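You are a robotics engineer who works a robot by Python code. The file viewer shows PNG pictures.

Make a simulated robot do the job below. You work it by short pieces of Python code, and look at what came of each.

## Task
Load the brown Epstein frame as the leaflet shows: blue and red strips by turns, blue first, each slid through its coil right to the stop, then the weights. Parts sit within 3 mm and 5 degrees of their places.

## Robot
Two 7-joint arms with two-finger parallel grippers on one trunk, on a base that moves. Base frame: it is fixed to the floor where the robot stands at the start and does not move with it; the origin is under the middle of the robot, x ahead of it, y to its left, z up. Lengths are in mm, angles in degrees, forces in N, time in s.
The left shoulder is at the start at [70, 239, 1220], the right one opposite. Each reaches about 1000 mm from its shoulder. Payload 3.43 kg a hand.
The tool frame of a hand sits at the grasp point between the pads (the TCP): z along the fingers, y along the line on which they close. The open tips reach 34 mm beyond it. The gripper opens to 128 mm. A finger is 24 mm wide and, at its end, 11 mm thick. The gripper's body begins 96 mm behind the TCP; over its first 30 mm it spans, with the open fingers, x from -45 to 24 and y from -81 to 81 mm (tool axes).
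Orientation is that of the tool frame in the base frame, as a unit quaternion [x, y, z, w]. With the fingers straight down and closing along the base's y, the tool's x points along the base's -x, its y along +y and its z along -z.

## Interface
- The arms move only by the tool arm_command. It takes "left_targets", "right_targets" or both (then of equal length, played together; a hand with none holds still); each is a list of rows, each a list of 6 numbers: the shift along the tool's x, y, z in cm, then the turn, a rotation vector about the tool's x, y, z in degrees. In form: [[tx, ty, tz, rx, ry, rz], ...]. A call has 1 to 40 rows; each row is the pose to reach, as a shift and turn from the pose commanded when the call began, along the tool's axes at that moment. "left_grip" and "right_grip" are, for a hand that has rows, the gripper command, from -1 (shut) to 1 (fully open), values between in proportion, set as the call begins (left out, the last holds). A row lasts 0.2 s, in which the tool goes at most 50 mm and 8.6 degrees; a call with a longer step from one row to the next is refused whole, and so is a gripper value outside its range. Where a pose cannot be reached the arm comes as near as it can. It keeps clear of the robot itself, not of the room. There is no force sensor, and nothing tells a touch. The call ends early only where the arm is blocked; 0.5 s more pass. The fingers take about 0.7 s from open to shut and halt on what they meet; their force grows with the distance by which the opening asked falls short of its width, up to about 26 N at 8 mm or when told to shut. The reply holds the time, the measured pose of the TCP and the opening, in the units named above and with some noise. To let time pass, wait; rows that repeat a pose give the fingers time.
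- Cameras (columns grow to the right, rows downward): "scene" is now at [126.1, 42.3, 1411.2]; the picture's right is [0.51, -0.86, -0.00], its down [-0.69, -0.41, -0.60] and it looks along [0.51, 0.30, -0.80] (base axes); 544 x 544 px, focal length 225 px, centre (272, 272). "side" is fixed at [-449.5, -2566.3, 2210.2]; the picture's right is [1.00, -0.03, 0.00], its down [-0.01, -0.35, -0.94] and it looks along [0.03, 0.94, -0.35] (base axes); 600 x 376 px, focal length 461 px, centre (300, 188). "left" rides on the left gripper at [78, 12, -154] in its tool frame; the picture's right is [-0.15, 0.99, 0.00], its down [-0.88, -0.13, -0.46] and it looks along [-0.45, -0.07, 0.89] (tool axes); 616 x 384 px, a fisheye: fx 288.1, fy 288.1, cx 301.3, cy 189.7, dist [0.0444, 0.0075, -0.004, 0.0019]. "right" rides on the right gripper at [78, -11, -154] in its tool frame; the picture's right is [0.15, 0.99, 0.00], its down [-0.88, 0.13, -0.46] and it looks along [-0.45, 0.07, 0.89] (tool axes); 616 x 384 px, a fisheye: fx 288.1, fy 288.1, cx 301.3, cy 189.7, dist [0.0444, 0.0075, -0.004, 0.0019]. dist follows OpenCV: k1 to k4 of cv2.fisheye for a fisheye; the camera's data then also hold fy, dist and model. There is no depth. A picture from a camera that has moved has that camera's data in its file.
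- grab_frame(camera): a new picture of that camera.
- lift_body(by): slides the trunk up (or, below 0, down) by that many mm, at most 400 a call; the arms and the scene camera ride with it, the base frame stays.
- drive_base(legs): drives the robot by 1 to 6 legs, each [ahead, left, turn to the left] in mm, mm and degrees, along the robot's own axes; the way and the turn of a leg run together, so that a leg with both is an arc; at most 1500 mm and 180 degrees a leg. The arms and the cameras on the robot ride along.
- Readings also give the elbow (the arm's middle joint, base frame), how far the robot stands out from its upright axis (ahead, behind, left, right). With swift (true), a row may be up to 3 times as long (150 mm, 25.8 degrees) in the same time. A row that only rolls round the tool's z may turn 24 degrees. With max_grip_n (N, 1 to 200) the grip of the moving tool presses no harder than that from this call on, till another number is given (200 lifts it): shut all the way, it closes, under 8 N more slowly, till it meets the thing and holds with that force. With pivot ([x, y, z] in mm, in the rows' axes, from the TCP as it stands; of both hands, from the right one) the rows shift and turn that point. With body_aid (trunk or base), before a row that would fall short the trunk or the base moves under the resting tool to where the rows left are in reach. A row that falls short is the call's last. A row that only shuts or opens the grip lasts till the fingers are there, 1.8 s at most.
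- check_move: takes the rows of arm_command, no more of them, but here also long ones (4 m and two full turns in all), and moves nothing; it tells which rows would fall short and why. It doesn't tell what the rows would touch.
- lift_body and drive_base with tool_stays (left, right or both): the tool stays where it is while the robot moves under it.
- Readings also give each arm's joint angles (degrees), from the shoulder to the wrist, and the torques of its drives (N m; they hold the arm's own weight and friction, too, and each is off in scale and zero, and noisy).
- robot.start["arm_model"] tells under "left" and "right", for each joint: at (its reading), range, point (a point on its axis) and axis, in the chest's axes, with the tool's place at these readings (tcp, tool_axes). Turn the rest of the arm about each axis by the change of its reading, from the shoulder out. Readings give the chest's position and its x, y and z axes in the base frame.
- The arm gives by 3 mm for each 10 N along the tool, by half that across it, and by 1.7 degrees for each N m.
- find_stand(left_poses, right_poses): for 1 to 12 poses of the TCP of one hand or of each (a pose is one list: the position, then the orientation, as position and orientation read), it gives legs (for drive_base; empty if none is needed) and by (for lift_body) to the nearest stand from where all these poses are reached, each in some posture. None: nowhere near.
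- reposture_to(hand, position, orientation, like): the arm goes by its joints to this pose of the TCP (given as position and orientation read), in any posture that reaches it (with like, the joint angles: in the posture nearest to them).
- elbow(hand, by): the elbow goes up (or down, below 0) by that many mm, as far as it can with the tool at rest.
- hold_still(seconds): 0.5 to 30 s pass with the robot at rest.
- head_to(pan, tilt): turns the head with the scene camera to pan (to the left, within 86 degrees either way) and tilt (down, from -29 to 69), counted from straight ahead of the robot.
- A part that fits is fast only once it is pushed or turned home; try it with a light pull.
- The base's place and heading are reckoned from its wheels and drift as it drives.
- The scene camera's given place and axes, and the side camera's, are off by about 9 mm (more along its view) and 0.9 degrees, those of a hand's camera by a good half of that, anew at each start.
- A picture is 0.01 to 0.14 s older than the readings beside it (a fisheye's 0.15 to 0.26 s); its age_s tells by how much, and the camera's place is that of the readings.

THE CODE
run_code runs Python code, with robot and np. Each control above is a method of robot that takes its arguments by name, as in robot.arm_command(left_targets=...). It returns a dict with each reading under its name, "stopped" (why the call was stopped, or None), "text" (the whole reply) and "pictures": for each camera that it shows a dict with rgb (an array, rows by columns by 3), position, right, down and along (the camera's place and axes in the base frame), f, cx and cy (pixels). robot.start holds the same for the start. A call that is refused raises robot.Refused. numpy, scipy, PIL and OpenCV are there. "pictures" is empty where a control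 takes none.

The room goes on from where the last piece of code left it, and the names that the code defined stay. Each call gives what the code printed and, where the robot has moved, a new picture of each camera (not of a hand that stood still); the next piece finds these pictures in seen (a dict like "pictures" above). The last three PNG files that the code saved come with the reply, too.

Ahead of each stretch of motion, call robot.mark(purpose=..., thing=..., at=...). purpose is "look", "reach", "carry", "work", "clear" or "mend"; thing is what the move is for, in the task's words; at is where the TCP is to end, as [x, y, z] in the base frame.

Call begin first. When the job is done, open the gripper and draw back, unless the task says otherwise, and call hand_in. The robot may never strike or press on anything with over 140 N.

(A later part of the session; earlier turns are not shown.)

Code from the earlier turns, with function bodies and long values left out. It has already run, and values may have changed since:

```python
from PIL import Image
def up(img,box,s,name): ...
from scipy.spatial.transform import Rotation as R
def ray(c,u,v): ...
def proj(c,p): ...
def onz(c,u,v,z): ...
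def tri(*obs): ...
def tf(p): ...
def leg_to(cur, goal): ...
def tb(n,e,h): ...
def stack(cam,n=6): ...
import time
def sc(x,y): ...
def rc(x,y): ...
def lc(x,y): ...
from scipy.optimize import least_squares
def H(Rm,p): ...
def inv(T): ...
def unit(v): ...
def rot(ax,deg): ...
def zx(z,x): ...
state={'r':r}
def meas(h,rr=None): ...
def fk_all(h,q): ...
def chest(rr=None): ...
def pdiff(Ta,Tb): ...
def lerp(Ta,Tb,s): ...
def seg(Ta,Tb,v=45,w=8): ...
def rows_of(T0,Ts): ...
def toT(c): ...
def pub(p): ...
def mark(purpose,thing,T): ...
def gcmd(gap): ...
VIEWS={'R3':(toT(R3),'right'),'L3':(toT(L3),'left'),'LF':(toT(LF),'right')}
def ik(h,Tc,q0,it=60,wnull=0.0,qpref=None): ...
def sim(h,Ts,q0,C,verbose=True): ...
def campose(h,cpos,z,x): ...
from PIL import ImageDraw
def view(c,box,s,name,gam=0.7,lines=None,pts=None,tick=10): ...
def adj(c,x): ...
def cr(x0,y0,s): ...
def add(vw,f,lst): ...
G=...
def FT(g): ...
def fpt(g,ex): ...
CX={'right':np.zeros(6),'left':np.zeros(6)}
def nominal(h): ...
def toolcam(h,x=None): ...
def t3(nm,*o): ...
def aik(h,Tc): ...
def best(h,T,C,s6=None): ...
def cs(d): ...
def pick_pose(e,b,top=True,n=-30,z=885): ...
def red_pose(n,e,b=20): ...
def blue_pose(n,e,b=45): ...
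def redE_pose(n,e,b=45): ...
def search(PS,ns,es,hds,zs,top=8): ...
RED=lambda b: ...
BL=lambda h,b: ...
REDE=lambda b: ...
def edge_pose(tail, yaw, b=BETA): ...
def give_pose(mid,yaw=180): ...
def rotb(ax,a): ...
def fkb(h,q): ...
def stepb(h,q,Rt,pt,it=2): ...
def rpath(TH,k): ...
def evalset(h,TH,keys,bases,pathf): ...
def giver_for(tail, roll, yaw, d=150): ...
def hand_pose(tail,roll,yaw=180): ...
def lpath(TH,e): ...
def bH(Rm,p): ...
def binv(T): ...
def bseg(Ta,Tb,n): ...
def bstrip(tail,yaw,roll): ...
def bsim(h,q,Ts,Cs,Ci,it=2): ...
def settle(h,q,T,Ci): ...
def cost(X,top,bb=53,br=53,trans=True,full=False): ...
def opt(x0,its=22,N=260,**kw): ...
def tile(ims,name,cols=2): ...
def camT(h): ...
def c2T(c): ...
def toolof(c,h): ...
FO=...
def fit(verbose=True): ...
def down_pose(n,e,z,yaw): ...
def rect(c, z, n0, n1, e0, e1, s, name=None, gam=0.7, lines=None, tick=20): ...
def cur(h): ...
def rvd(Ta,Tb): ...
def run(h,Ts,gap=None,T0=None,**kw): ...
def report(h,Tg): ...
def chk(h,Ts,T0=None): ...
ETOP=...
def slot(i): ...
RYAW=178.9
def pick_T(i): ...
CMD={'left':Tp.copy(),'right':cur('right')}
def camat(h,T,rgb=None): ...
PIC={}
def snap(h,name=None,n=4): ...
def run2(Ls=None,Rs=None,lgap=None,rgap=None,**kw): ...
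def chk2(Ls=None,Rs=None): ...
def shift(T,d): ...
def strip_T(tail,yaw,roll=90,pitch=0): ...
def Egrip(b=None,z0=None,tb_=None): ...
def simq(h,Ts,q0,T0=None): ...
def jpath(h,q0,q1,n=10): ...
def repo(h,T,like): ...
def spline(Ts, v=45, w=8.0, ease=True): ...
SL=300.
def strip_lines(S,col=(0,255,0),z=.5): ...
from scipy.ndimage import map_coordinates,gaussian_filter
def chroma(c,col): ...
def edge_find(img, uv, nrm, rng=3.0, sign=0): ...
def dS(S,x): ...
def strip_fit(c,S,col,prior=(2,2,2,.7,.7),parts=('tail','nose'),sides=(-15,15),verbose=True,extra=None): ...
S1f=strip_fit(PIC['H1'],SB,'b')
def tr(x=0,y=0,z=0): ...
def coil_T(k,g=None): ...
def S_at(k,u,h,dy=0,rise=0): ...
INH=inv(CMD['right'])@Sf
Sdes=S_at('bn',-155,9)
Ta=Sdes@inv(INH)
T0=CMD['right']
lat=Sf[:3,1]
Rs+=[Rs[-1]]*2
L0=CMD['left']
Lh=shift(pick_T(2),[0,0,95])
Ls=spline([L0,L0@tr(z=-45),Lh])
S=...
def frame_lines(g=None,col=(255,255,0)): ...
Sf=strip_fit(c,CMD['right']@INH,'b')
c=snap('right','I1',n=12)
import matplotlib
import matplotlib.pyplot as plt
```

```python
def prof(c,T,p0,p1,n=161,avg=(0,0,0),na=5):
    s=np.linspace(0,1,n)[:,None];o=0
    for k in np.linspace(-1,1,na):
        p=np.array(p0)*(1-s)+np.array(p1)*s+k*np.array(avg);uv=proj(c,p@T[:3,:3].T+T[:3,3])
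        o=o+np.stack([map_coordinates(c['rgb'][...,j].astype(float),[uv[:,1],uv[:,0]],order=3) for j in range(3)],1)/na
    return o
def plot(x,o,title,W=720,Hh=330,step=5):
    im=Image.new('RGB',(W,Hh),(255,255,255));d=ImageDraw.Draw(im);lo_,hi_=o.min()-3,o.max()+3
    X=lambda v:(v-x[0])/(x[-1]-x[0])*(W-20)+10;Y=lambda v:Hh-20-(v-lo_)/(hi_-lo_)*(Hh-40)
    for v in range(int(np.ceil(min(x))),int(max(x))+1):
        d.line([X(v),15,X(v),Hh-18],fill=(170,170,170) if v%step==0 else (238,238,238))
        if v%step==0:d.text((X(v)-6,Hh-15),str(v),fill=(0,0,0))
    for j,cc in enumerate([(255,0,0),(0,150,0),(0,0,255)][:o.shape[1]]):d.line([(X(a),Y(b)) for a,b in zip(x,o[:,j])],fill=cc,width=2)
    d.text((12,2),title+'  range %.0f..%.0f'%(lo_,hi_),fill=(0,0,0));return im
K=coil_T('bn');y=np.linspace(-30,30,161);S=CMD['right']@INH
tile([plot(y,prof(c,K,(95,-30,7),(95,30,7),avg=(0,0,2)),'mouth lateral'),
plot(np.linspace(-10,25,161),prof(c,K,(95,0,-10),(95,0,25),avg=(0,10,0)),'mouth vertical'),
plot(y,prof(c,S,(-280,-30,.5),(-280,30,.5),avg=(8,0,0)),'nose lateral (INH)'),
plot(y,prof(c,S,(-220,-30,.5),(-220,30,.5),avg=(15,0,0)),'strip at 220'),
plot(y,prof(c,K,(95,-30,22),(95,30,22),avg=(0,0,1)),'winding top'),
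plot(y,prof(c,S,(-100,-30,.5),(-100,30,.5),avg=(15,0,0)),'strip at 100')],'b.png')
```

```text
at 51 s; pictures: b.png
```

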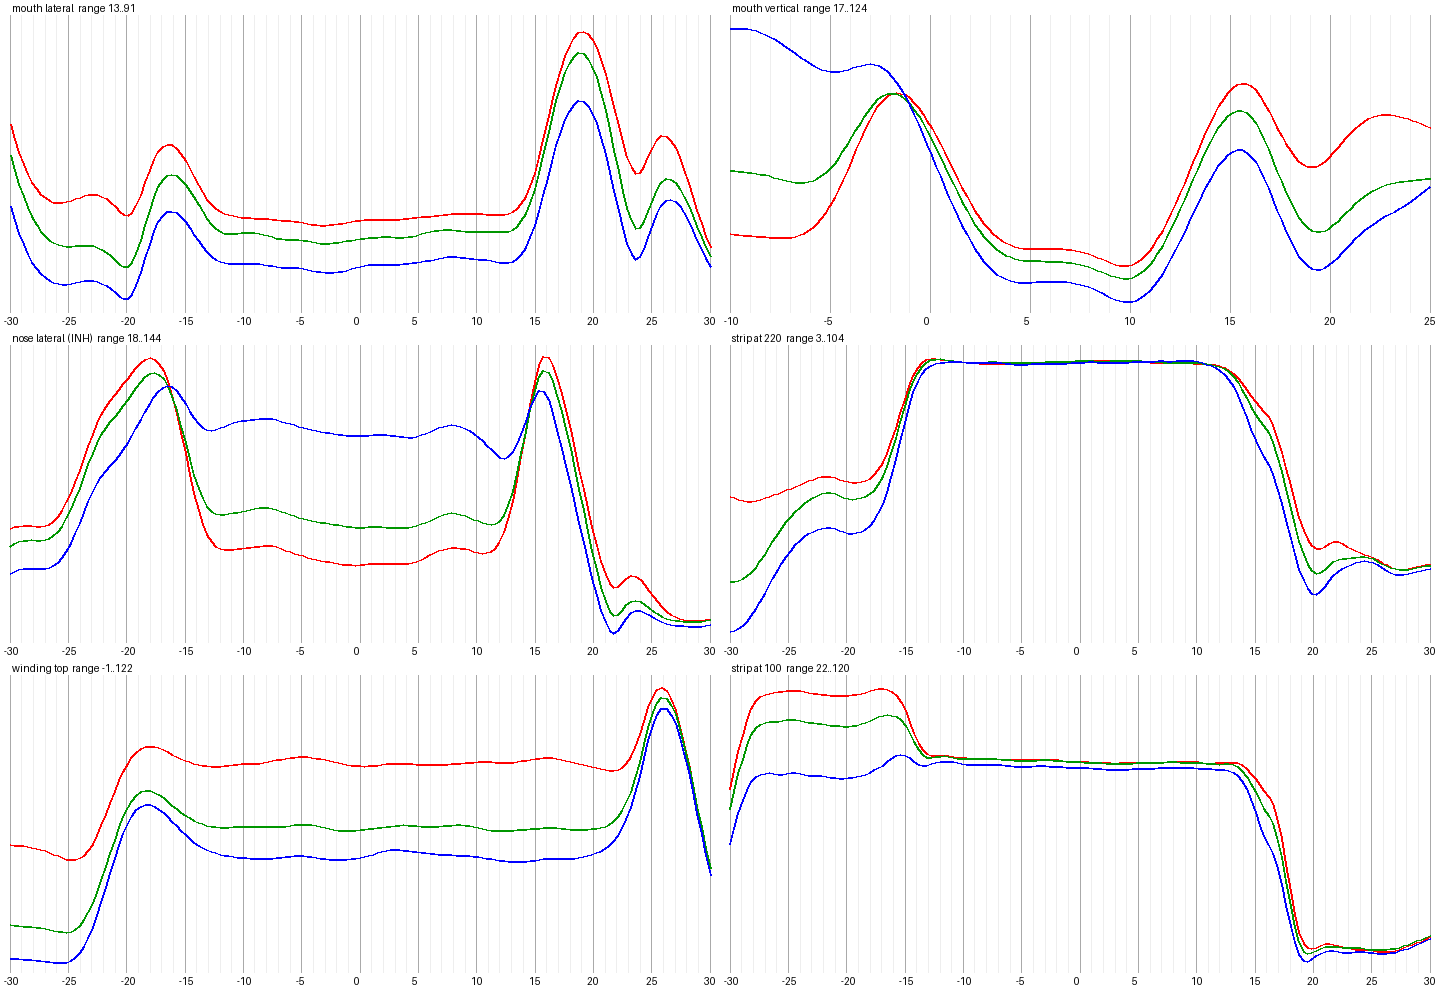

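```python
COR={k:np.zeros(3) for k in('bn','bf','rl','rr')};COR['bn'][:]=[0,1.3,.3]
def KT(k): return coil_T(k)@tr(*COR[k])
def S_at(k,u,ht,hn,dy=0): return KT(k)@tr(SL-u,dy,ht+.5)@H(rot([0,1,0],np.degrees((hn-ht)/SL)),[0,0,0])
Sf=strip_fit(c,CMD['right']@INH,'b');INH=inv(CMD['right'])@Sf
Ta=S_at('bn',-99,3,6)@inv(INH)
Rs=spline([CMD['right'],Ta],v=25);Rs+=[Ta]*2
mark('work','blue strip 1 into the near blue coil',S_at('bn',120,3,6)@inv(INH))
run2(Rs=Rs)
c=snap('right','I2',n=8)
def show_mouth(c,k,S,name='a.png',name2='b.png'):
    K=KT(k);u,v=proj(c,(K@[95,0,6,1])[:3]);box=(int(u)-22,int(v)-20,int(u)+22,int(v)+14)
    g=lambda y,z:(K@[95,y,z,1])[:3];yl=(255,255,0);L=[(g(-16,0),g(-16,12.5),yl),(g(16,0),g(16,12.5),yl),(g(-16,12.5),g(16,12.5),yl),(g(-20,0),g(20,0),yl)]
    y=np.linspace(-30,30,161);z=np.linspace(-10,25,161)
    tile([view(c,box,16,None,.55,tick=5),view(c,box,16,None,.55,lines=strip_lines(S)+L,tick=5),
      plot(y,prof(c,K,(95,-30,10),(95,30,10),avg=(0,0,1)),'mouth lateral',704,540),plot(y,prof(c,S,(-285,-30,.5),(-285,30,.5),avg=(8,0,0)),'nose lateral',704,540)],name)
Sf=strip_fit(c,CMD['right']@INH,'b');show_mouth(c,'bn',Sf)
```

```text
strip fit [-0.08, 0.36, 0.08, 0.21, -0.38] rms 0.41 tail [-0.1  0.4  0.1] nose [-0.1 -0.8 -1.9] str 39
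right t=52.6 stopped None at [-51.5 544.9 926.7] err [-0.3  1.4  1.9] [-0.16, -0.07, 0.03] read-cam [ 1.8 -1.3 -0.6] gap 29.2 q [72, 26, -119, 103, -122, 98, -5]
strip fit [-0.22, -0.08, -0.16, 0.05, 0.03] rms 0.38 tail [-0.2 -0.1 -0.2] nose [-0.2 -0.3 -0. ] str 38
at 53 s; pictures: scene, right, side, a.png
```

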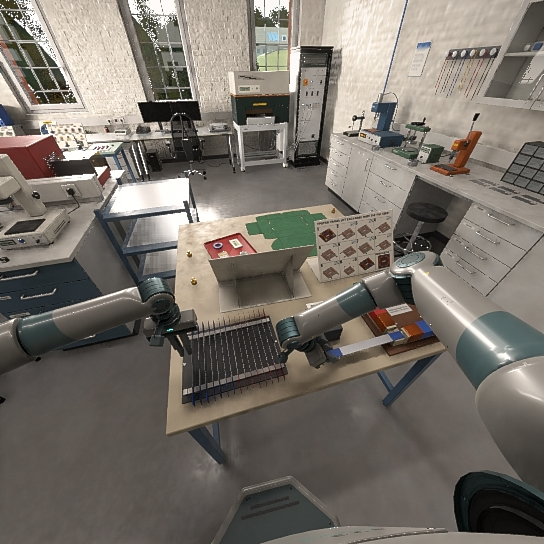

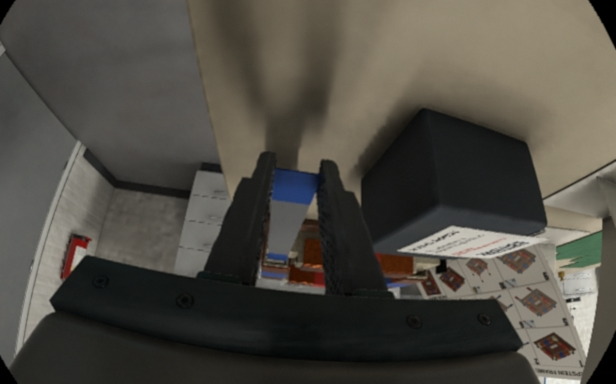

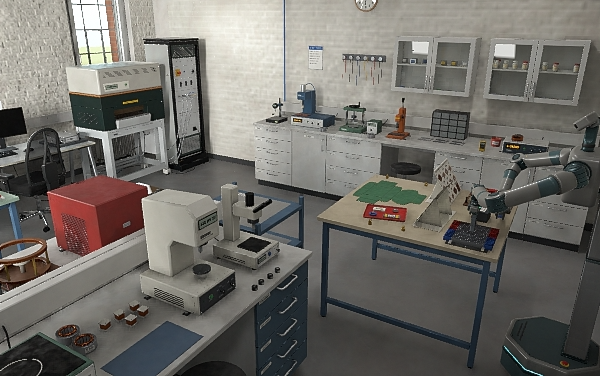

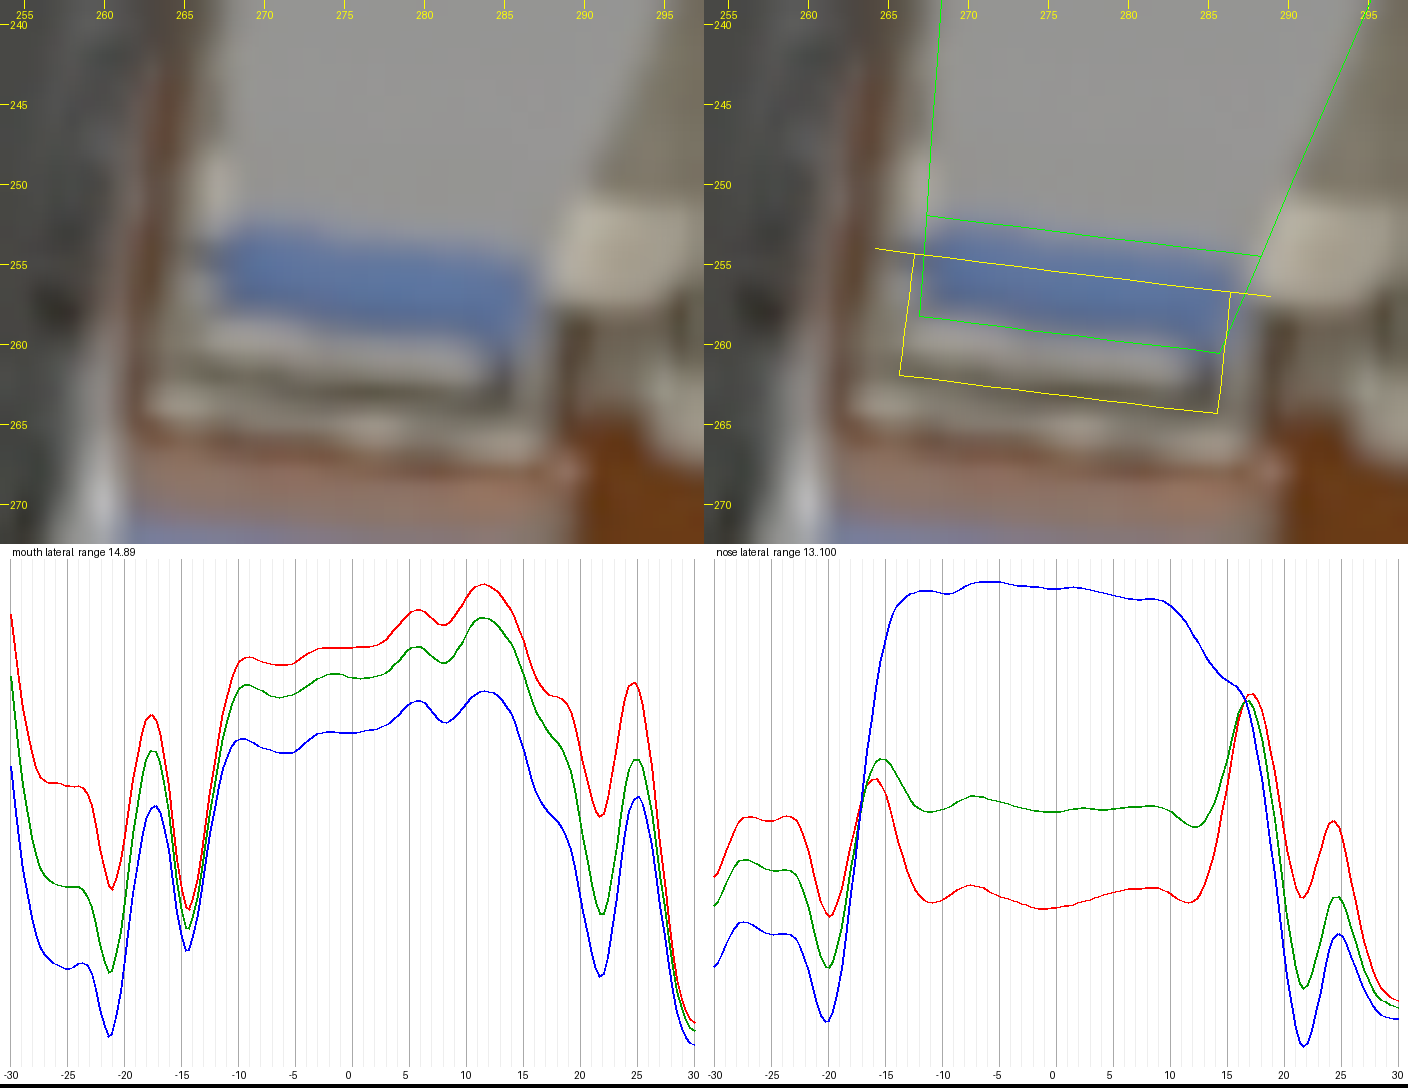

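```python
def check_slot(c,i):
    p=slot(i);T=H(rot([0,0,1],RYAW-180),[p[0],p[1],897]);y=np.linspace(-8,8,81);o=[]
    for x in(-70,-100,-125):
        pr=prof(c,T,(x,-8,0),(x,8,0),81,avg=(8,0,0),na=9).sum(1);w=np.clip(pr-(pr.max()*.75+pr.min()*.25),0,None);o.append((w*y).sum()/w.sum())
    x=np.linspace(-60,-40,81);ch=prof(c,T,(-60,o[0],0),(-40,o[0],0),81,avg=(0,.4,0));d=(ch[:,2]-ch[:,0])/(ch.sum(1)+40) if i<=8 else (ch[:,0]-ch[:,1])/(ch.sum(1)+40)
    xb=x[np.argmax(d>(d[:15].mean()+d[-15:].mean())/2)]
    print('slot',i,'top edge y',np.round(o,1),'expected lean',round(ETOP[i]-p[1],1),'paint edge',round(xb+50,1))
    return np.mean(o),xb+50
check_slot(PIC['L8'],2)
INH=inv(CMD['right'])@Sf
Rs=[S_at('bn',u,3,6)@inv(INH) for u in(-93,-86,-79,-75,-75,-75)]
run2(Rs=Rs)
c=snap('right','I3',n=4)
Sf=strip_fit(c,CMD['right']@INH,'b',parts=('tail',),prior=(2,1,1,.3,.3));show_mouth(c,'bn',CMD['right']@INH)
```

```text
slot 2 top edge y [-0.7 -0.8 -0.8] expected lean 0.2 paint edge -0.8
right t=53.9 stopped None at [-49.9 567.6 925.2] err [0.9 0.4 0.3] [-0.1, -0.13, -0.0] read-cam [-0.6 -0.4 -0.9] gap 29.2 q [72, 29, -120, 104, -123, 97, -6]
strip fit [-0.19, 0.02, -0.07, -0.16, -0.02] rms 0.36 tail [-0.2  0.  -0.1] nose [-0.2  0.9 -0.2] str 38
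at 54 s; pictures: scene, right, side, a.png
```

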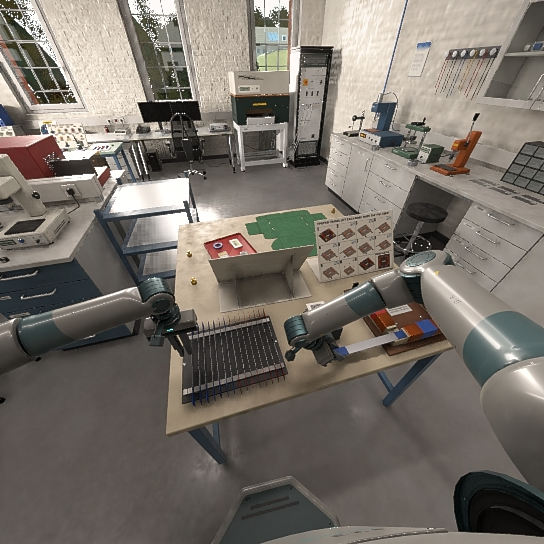

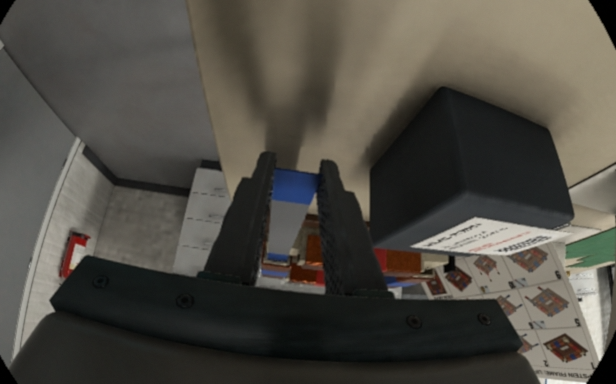

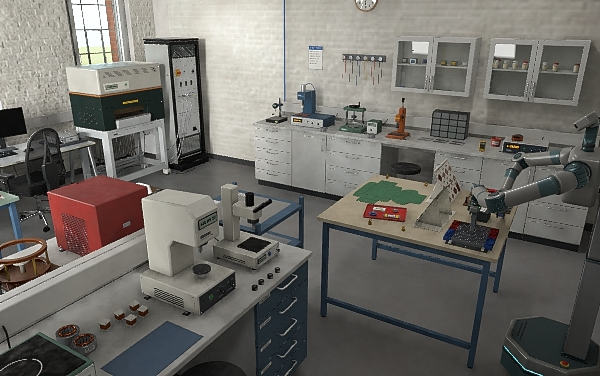

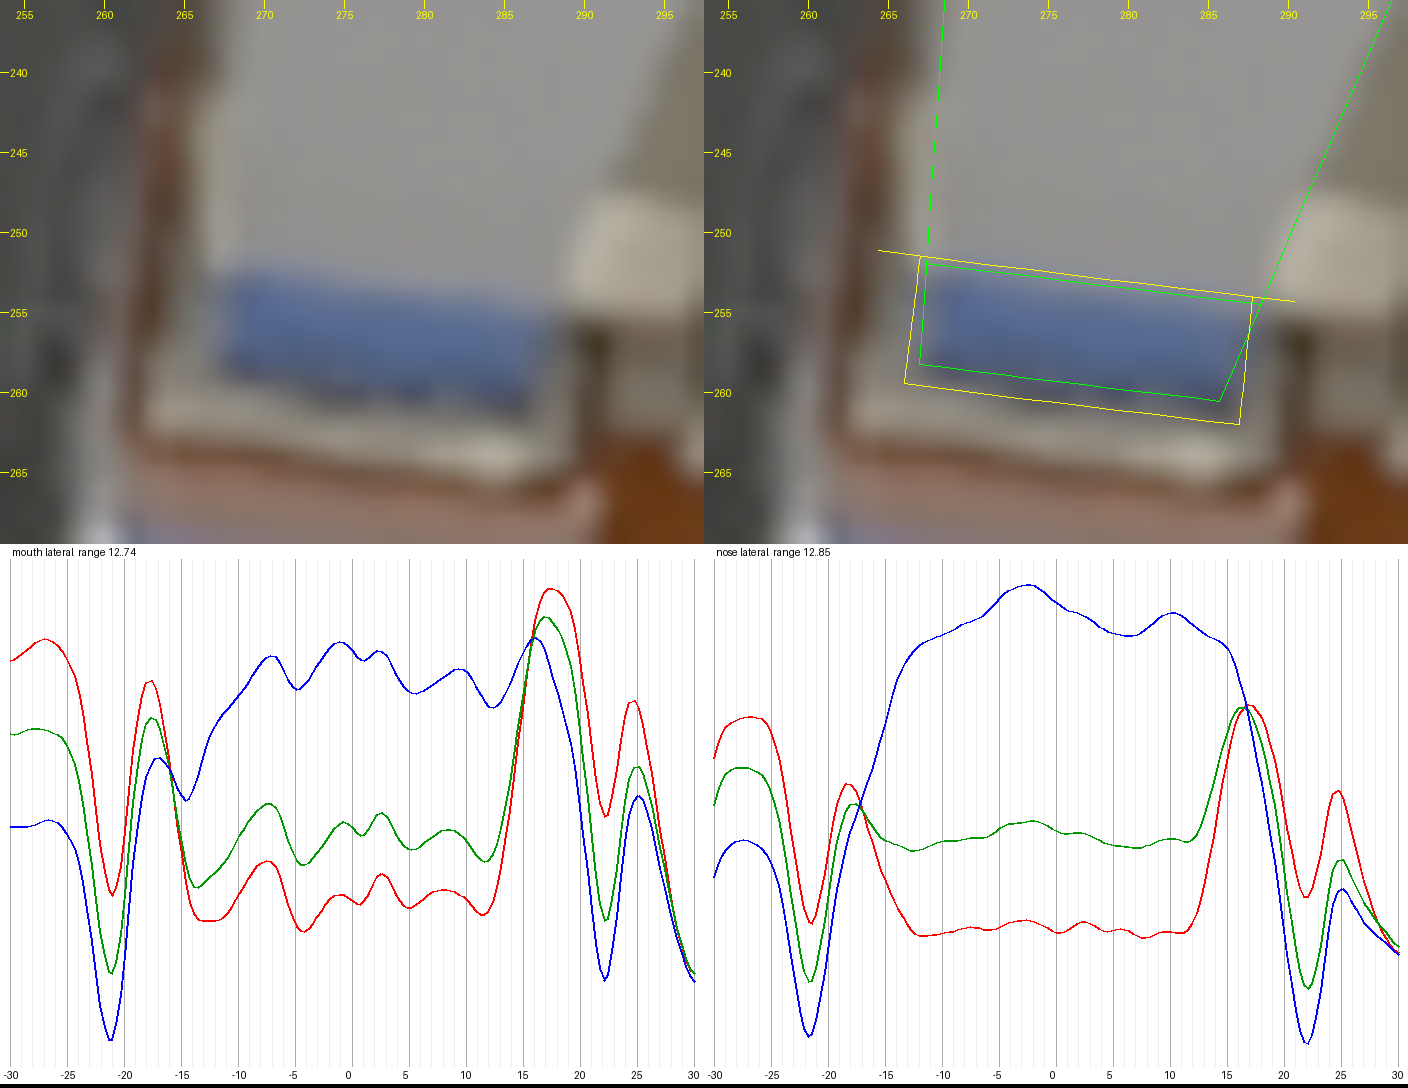

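```python
def stroke(k,u0,u1,ht,hn,v=25,dwell=2):
    n=int(np.ceil((u1-u0)/v))+1;w=np.ones(n);w[0]=w[-1]=.5;us=u0+np.cumsum(w)/w.sum()*(u1-u0)
    Rs=[S_at(k,u,ht,hn)@inv(INH) for u in us];return Rs+[Rs[-1]]*dwell
def ldown(i,dy=0,dx=0):
    Tp=pick_T(i)@tr(dx,-dy,0);return spline([CMD['left'],shift(Tp,[0,0,45]),Tp],v=25)
Rs=stroke('bn',-75,112,3,6);Ls=ldown(2,-0.5)
t=chk2(Ls,Rs);print(t)
if 'short' not in t:
    run2(Ls,Rs)
    c=snap('right','I4');Sf=strip_fit(c,CMD['right']@INH,'b',parts=('tail',),prior=(2,1,1,.3,.3))
    tile([view(c,(240,140,350,295),6,None,.55),view(c,(240,140,350,295),6,None,.55,lines=strip_lines(Sf)+frame_lines())],'a.png')
    view(c,(0,0,616,384),2,'b.png',lines=frame_lines())
    cl=snap('left','L9');check_slot(cl,2)
```

```text
every row is in reach
left t=57.1 stopped None at [-165.    87.   910.6] err [-1.   0.3  0.6] [0.3, 0.0, -0.01] read-cam [ 0.3 -0.6 -0.9] gap 12.0 q [59, 37, -90, 96, 63, -74, 67]
right t=57.1 stopped None at [-49.4 756.2 923.7] err [-1.4  2.  -1.3] [-0.11, -0.14, -0.05] read-cam [ 1.8 -3.1  0.2] gap 29.2 q [77, 47, -126, 101, -131, 84, -21]
strip fit [1.68, -0.05, 0.42, -0.21, 0.28] rms 0.36 tail [ 1.7 -0.   0.4] nose [1.7 1.  1.9] str 38
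slot 2 top edge y [-1.1 -1.2 -1.2] expected lean 0.2 paint edge -0.8
at 57 s; pictures: scene, right, left, side, a.png, b.png
```

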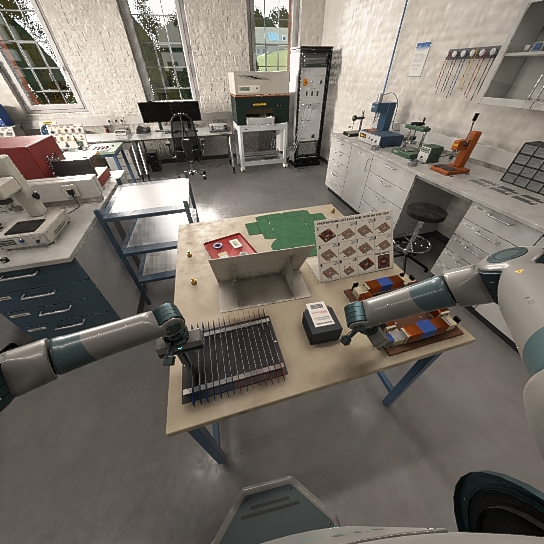

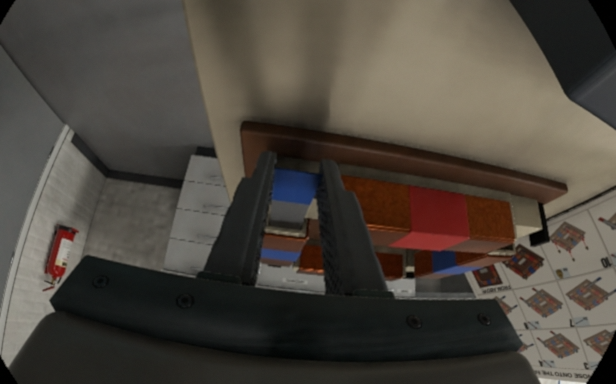

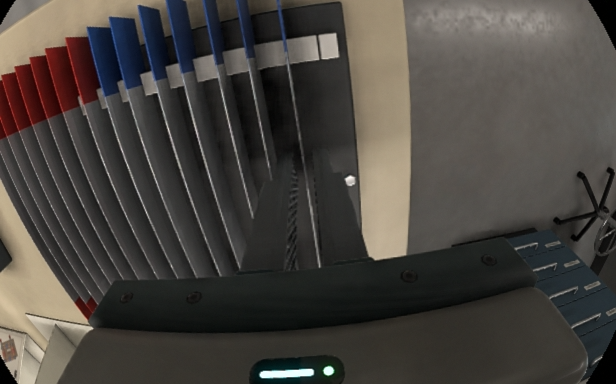

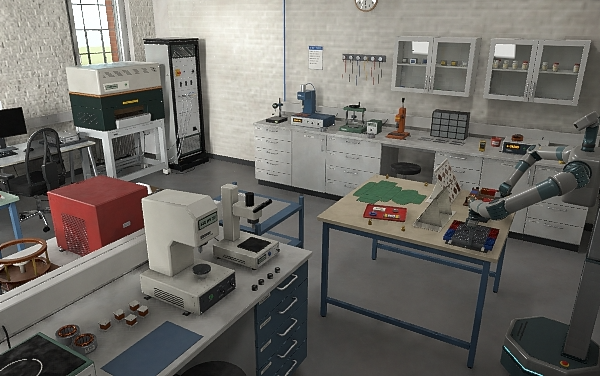

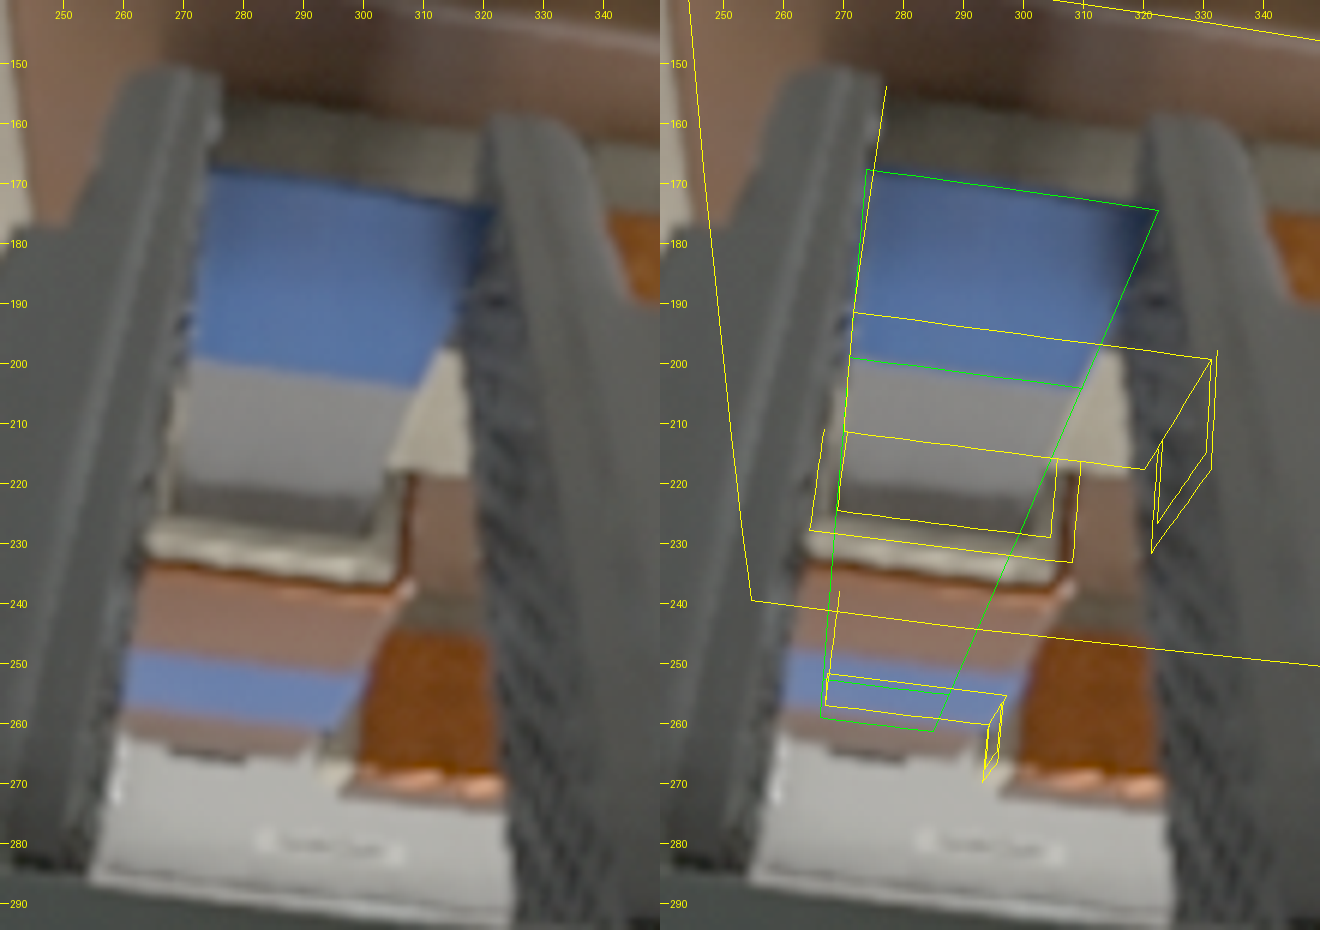

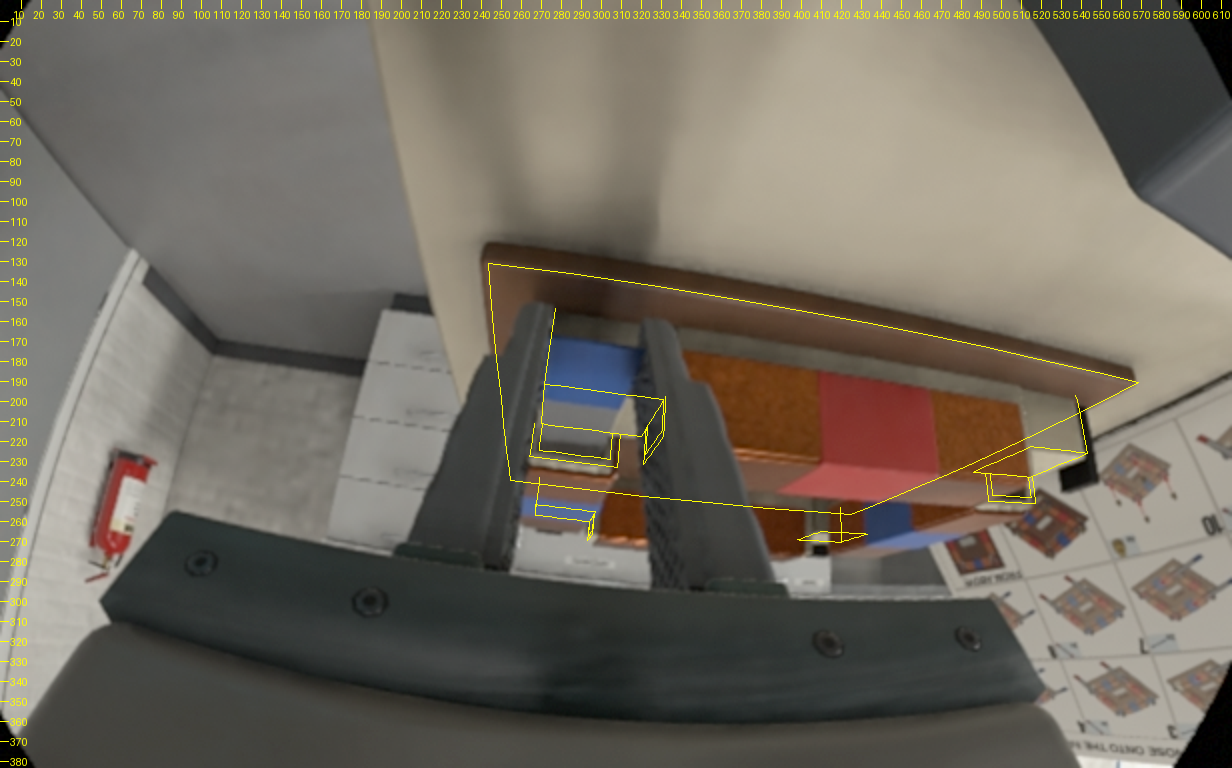

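```python
TIPZ=34.
def push_T(k,xt,hs):
    Rm=Egrip()[:3,:3];return KT(k)@H(Rm,np.array([xt,0,hs+1.])-Rm@[-3,0,TIPZ])
def release_back(k,u,hs,lgap=None):
    T0=CMD['right'];Tb=push_T(k,SL-u+8,hs)
    run2(Rs=[T0,T0,lerp(T0,Tb,.35),lerp(T0,Tb,.8),Tb],rgap=41,lgap=lgap)
def push(k,u,hs,xend,dwell=2):
    T0=CMD['right'];x0=SL-u+8
    xs=x0+(xend-x0)*np.array([.25,.55,.8,.94,1])
    run2(Rs=[T0,T0]+[push_T(k,x,hs) for x in xs]+[push_T(k,xend,hs)]*dwell,rgap=12)
def tail_x(c,k,hs,col,y0=0,w=3,lo=135,hi=200):
    x=np.linspace(lo,hi,int((hi-lo)*4)+1);o=prof(c,KT(k),(lo,y0,hs+.5),(hi,y0,hs+.5),len(x),avg=(0,w,0))
    d=((o[:,2]-o[:,0]) if col=='b' else (o[:,0]-o[:,1]))/(o.sum(1)+40)*300
    return x,o,d
mark('work','blue strip 1 to its stop',push_T('bn',149,0))
release_back('bn',112,0,lgap=0)
c0=snap('right','P0')
push('bn',112,0,149)
c=snap('right','P1')
S=KT('bn')@tr(150,0,.5)
x,o,d=tail_x(c,'bn',0,'b')
tile([view(c0,(250,120,350,240),6,None,.55,lines=strip_lines(KT('bn')@tr(188,0,.5))),view(c,(250,120,350,240),6,None,.55,lines=strip_lines(S)),plot(x,o,'tail',600),plot(x,d[:,None],'chroma',600)],'a.png')
print(state['r']['right_joint torques'])
```

```text
left t=58.8 stopped None at [-165.1   87.6  910.7] err [-1.   0.9  0.7] [0.37, -0.01, 0.04] read-cam [ 0.4 -0.7 -0.9] gap 0.2 q [59, 37, -90, 96, 63, -74, 67]
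right t=58.8 stopped None at [-49.1 723.4 934. ] err [-0.6  0.   0.6] [0.25, -0.06, 0.08] read-cam [-0.2 -1.7  0.6] gap 41.2 q [77, 45, -125, 104, -129, 87, -19]
right t=61.0 stopped None at [-48.4 769.4 933.4] err [-0.6 -1.   0. ] [0.25, -0.11, -0.09] read-cam [0.6 0.  0.6] gap 12.2 q [76, 51, -123, 102, -132, 84, -25]
[20.41, 1.44, 8.02, 2.28, -0.65, 0.37, -0.22]
at 61 s; pictures: scene, right, left, side, a.png
```

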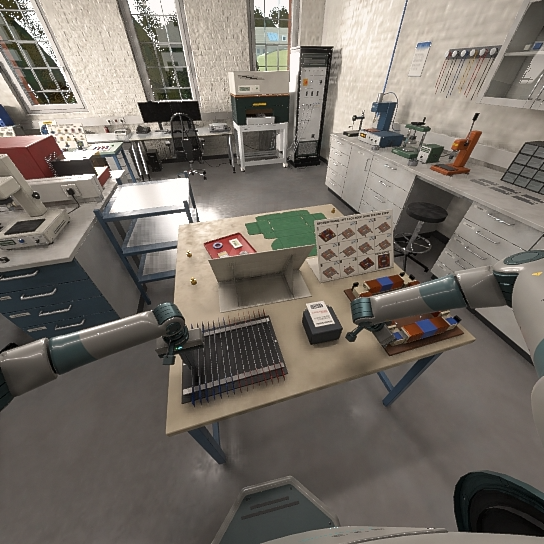

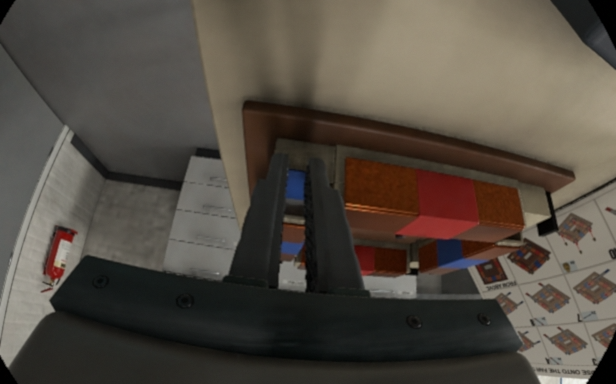

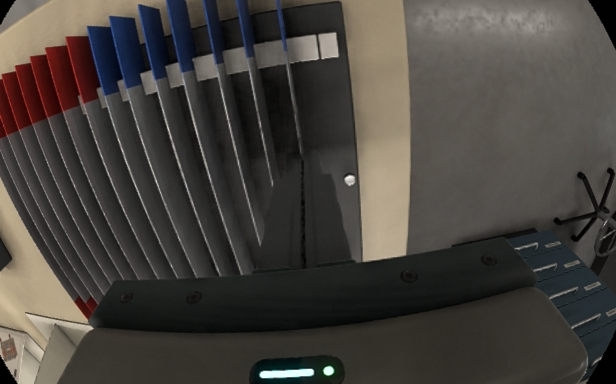

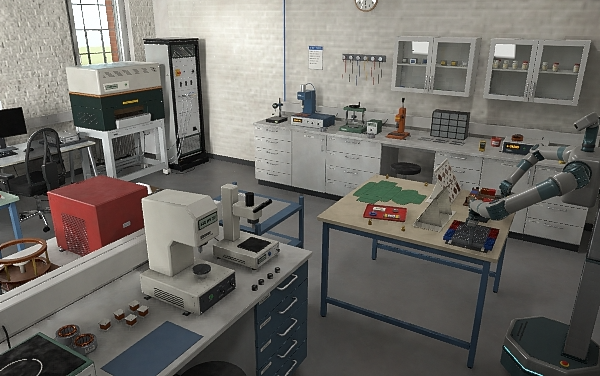

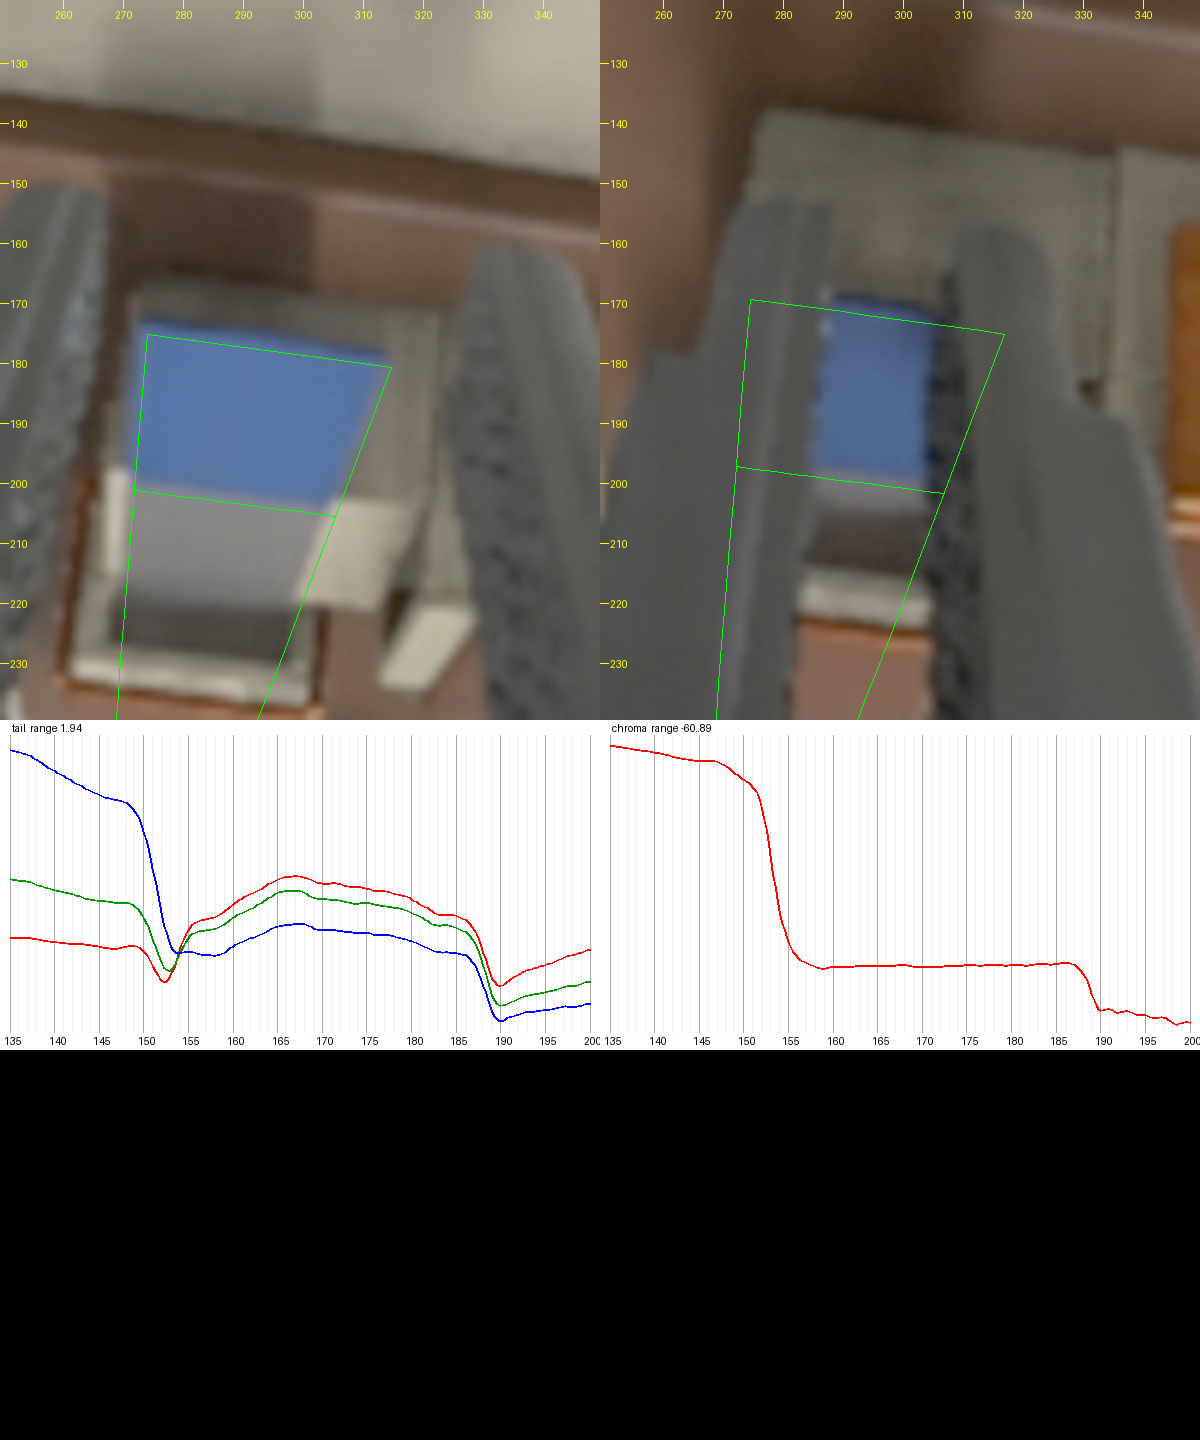

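```python
G.update(wl=88.,ww=23.,zw=926.5,zw0=881.,tpl=28.,tp=10.)
def boxes(g):
    B=[('plate',(-g['hp'],-g['hp'],g['zp']-g['tp']),(g['hp'],g['hp'],g['zp']))];s=g['s']
    def add(nm,u0,u1,l0,l1,z0,z1,ax):
        lo_,hi_=([l0,u0,z0],[l1,u1,z1]) if ax==1 else ([u0,l0,z0],[u1,l1,z1]);B.append((nm,np.minimum(lo_,hi_),np.maximum(lo_,hi_)))
    for a in(1,-1):
        for b in(1,-1):add('block',a*g['bi'],a*g['bo'],b*g['bi'],b*g['bo'],g['zp'],g['zb'],0)
        for ax in(0,1):
            add('tube',-g['tl'],g['tl'],a*s-g['tw'],a*s+g['tw'],g['zp'],g['zt'],ax)
            add('wind',-g['wl'],g['wl'],a*s-g['ww'],a*s+g['ww'],g['zw0'],g['zw'],ax)
            add('tape',-g['tpl'],g['tpl'],a*s-g['ww']-.3,a*s+g['ww']+.3,g['zw0']-.3,g['zw']+.3,ax)
            sg=1 if ax==1 else -1;add('stop',sg*g['sd'],sg*(g['sd']+g['st']),a*s-g['sw'],a*s+g['sw'],g['zp'],g['zs'],ax)
    return [(n,np.array(a,float),np.array(b,float)) for n,a,b in B]
def edge_defs(g):
    E=[]
    for bi_,(nm,lo_,hi_) in enumerate(boxes(g)):
        for ax in range(3):
            o=[i for i in range(3) if i!=ax];Ln=hi_[ax]-lo_[ax]
            long_=int(np.argmax((hi_-lo_)[:2]))
            for a in(0,1):
                for b in(0,1):
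                    use=True
                    if nm=='plate':use=False
                    if nm=='wind' and ax==long_:use=(b==0)
                    if nm=='tape' and ax==long_:use=(b==0)
                    n=max(1,min(8,int(Ln/9)))
                    for t in (np.arange(n)+.5)/n:
                        w=np.zeros(3);w[ax]=(2.5+t*(Ln-5))/Ln if Ln>6 else .5;w[o[0]]=a;w[o[1]]=b;E.append((bi_,ax,w,use))
    return E
ED=edge_defs(G);EB=np.array([e[0] for e in ED]);EA=np.eye(3)[[e[1] for e in ED]];EW=np.array([e[2] for e in ED]);EU=np.array([e[3] for e in ED])
def epts(g):
    B=boxes(g);lo_=np.array([b[1] for b in B])[EB];hi_=np.array([b[2] for b in B])[EB];return lo_+EW*(hi_-lo_)
def hit(o,Pn,lo_,hi_,eps=.15):
    d=Pn-o;d[np.abs(d)<1e-9]=1e-9;t0=(lo_+eps-o)/d;t1=(hi_-eps-o)/d
    a=np.minimum(t0,t1).max(1);b=np.maximum(t0,t1).min(1);return (a<b)&(a<1)&(b>0)
def app(T,Pn): return Pn@T[:3,:3].T+T[:3,3]
def visible(c,g,occl=()):
    F=FT(g);Pf=epts(g);Pw=app(F,Pf);o=app(inv(F),c['position']);v=np.ones(len(Pf),bool)
    for nm,lo_,hi_ in boxes(g):v&=~hit(o,Pf,lo_,hi_)
    oc=list(occl)+[(np.eye(4),(-272,512,860),(-116,648,942))]
    if 'T' in c:
        hg=c.get('gap',128)/2;oc+=[(c['T'],(-14.5,hg-2,-110),(14.5,hg+20,36)),(c['T'],(-14.5,-hg-20,-110),(14.5,-hg+2,36)),(c['T'],(-45,-88,-135),(28,88,-93))]
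    for T,lo_,hi_ in oc:Ti=inv(T);v&=~hit(app(Ti,c['position']),app(Ti,Pw),np.array(lo_,float),np.array(hi_,float),0)
    uv=proj(c,Pw);v&=(uv[:,0]>8)&(uv[:,0]<608)&(uv[:,1]>5)&(uv[:,1]<378)&(np.hypot(uv[:,0]-301,uv[:,1]-190)<315)
    return v,uv,Pw
def match(c,g,rng=2.5,occl=()):
    v,uv,Pw=visible(c,g,occl);d=proj(c,Pw+EA@FT(g)[:3,:3].T)-uv;ln=np.linalg.norm(d,axis=1);d/=ln[:,None]+1e-9;nr=np.stack([-d[:,1],d[:,0]],1)
    idx=np.where(v&EU&(ln>.25))[0];al=np.where(v)[0];keep=[]
    for i in idx:
        r_=uv[al]-uv[i];dn=np.abs(r_@nr[i]);dt=np.abs(r_@d[i]);par=np.abs(d[al]@d[i])>.8
        if not(par&(dn>.7)&(dn<3.)&(dt<7)).any():keep.append(i)
    idx=np.array(keep,int)
    if len(idx)==0:return idx,np.zeros((0,2)),np.zeros((0,2))
    img=np.sqrt(c['rgb'].astype(float))*12;off,st=edge_find(img,uv[idx],nr[idx],rng);k=(st>9)&(np.abs(off)<rng-.1)
    return idx[k],(uv[idx]+off[:,None]*nr[idx])[k],nr[idx][k]
def moved(c,x):
    # camera after a small change x of the tool pose, in table axes about the TCP
    p=c['T'][:3,3];Rm=R.from_rotvec(np.radians(x[3:])).as_matrix();o=dict(c);o['position']=Rm@(c['position']-p)+p+x[:3]
    for k in('right','down','along'):o[k]=Rm@c[k]
    o['T']=H(Rm@c['T'][:3,:3],p+x[:3]);return o
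def bundle(views,keys,fit_cx=True,iters=3,verbose=True):
    # views: list of (pic, pose prior (mm,deg), occluders)
    nk=len(keys);x=np.r_[[G[k] for k in keys],CX['right'],np.zeros(6*len(views))];x0=x.copy()
    def cams(x):
        out=[]
        for j,(c,pr,oc) in enumerate(views):
            old=CX['right'];CX['right']=x[nk:nk+6];o=dict(c);o.update(camat(c['h'],c['T'],c['rgb']));CX['right']=old;out.append(moved(o,x[nk+6+6*j:nk+12+6*j]))
        return out
    for it in range(iters):
        g=dict(G);g.update(zip(keys,x));M=[match(c,g,(3.5,2.5,2.)[min(it,2)],v[2]) for c,v in zip(cams(x),views)]
        def res(x):
            g=dict(G);g.update(zip(keys,x));Pw=app(FT(g),epts(g));o=[((proj(c,Pw[i])-t)*n).sum(1)/.5 for c,(i,t,n) in zip(cams(x),M)]
            o+=[x[nk+6+6*j:nk+12+6*j]/np.repeat(v[1],3) for j,v in enumerate(views)]+[(x[:nk]-x0[:nk])/5]
            if fit_cx:
                c=toolcam('right',x[nk:nk+6]);o+=[(proj(c,[a*g['fw'],b*64.1,g['fz']])-[u,v_])/.3 for a,b,u,v_ in FO['right']]+[x[nk:nk+6]/[2.5,2.5,4,.35,.35,.35]]
            else:o+=[(x[nk:nk+6]-x0[nk:nk+6])*1e3]
            return np.concatenate(o)
        s=least_squares(res,x,loss='cauchy',x_scale='jac',max_nfev=25);x=s.x
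    sd=np.sqrt(np.diag(np.linalg.pinv(s.jac.T@s.jac)));g=dict(G);g.update(zip(keys,x));cs_=cams(x);Pw=app(FT(g),epts(g))
    if verbose:
        print(' '.join('%s=%.2f(%.1f)'%(k,x[i],sd[i]) for i,k in enumerate(keys)));print('cx',np.round(x[nk:nk+6],2).tolist())
        for j,(c,(i,t,n)) in enumerate(zip(cs_,M)):
            e=((proj(c,Pw[i])-t)*n).sum(1);print(j,len(i),'med %.2f'%np.median(np.abs(e)),np.round(x[nk+6+6*j:nk+12+6*j],2).tolist())
    return g,x[nk:nk+6],cs_,M
for nm,gp in dict(I1=29,I2=29,I3=29,I4=29,P1=12,H1=48,H1b=29,H1c=29).items():PIC[nm]['gap']=gp
for nm in('F1','F2','R3'):
    c=VIEWS[nm][0];o=camat('right',toolof(c,'right'),c['rgb']);o.update(T=toolof(c,'right'),h='right',gap=128);PIC[nm]=o
def sbox(S): return (S,(-SL-1,-17,-2),(2,17,2))
VW=[(PIC['F1'],(4,.6),()),(PIC['F2'],(4,.6),()),(PIC['R3'],(3,.3),()),(PIC['I4'],(.4,.1),(sbox(PIC['I4']['T']@INH),)),(PIC['P1'],(.6,.15),(sbox(KT('bn')@tr(152,0,.5)),)),(PIC['I2'],(.4,.1),(sbox(PIC['I2']['T']@INH),))]
t0=time.time()
g,cx,cs_,M=bundle(VW,'cn ce psi bo bi zb zp tl tw zt sd st sw zs wl ww zw zw0 tpl fz fw'.split(),iters=4);print(time.time()-t0)
def show_fit(c,g,m,box,s,name=None):
    v,uv,_=visible(c,g);im=view(c,box,s,None,.55,tick=20);d=ImageDraw.Draw(im)
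    for p in uv[v]:X,Y=(p[0]-box[0]+.5)*s,(p[1]-box[1]+.5)*s;d.ellipse([X-1.2,Y-1.2,X+1.2,Y+1.2],fill=(255,255,0))
    for p in m[1]:X,Y=(p[0]-box[0]+.5)*s,(p[1]-box[1]+.5)*s;d.ellipse([X-1.2,Y-1.2,X+1.2,Y+1.2],fill=(0,255,255))
    if name:im.save(name)
    return im
show_fit(cs_[4],g,M[4],(230,90,590,290),4,'a.png');show_fit(cs_[0],g,M[0],(170,0,600,190),4,'b.png')
```

```text
cn=-168.80(0.8) ce=945.86(1.3) psi=-1.26(0.2) bo=141.79(0.2) bi=95.12(0.4) zb=909.00(1.6) zp=875.56(1.6) tl=95.03(0.2) tw=19.40(0.2) zt=925.26(1.6) sd=150.98(0.2) st=8.26(0.3) sw=11.13(0.2) zs=920.11(1.6) wl=87.32(0.1) ww=23.34(0.1) zw=928.63(1.6) zw0=878.14(1.6) tpl=29.14(0.1) fz=28.57(1.9) fw=11.58(0.2)
cx [3.28, -1.05, 0.98, -0.24, 0.1, -0.06]
0 151 med 0.34 [3.36, 2.19, 0.7, -0.24, -0.02, -0.2]
1 104 med 0.34 [1.22, 0.75, 1.32, 0.38, -0.45, -0.08]
2 107 med 0.34 [-10.22, -3.37, 2.99, -0.01, -2.42, -0.4]
3 88 med 0.22 [-0.01, 0.12, -0.34, 0.01, -0.03, 0.02]
4 95 med 0.23 [0.08, -1.62, 0.47, 0.07, -0.16, 0.03]
5 10 med 0.28 [-0.06, -0.03, -0.02, -0.01, -0.01, 0.43]
4.586326837539673
at 61 s; pictures: a.png, b.png
```

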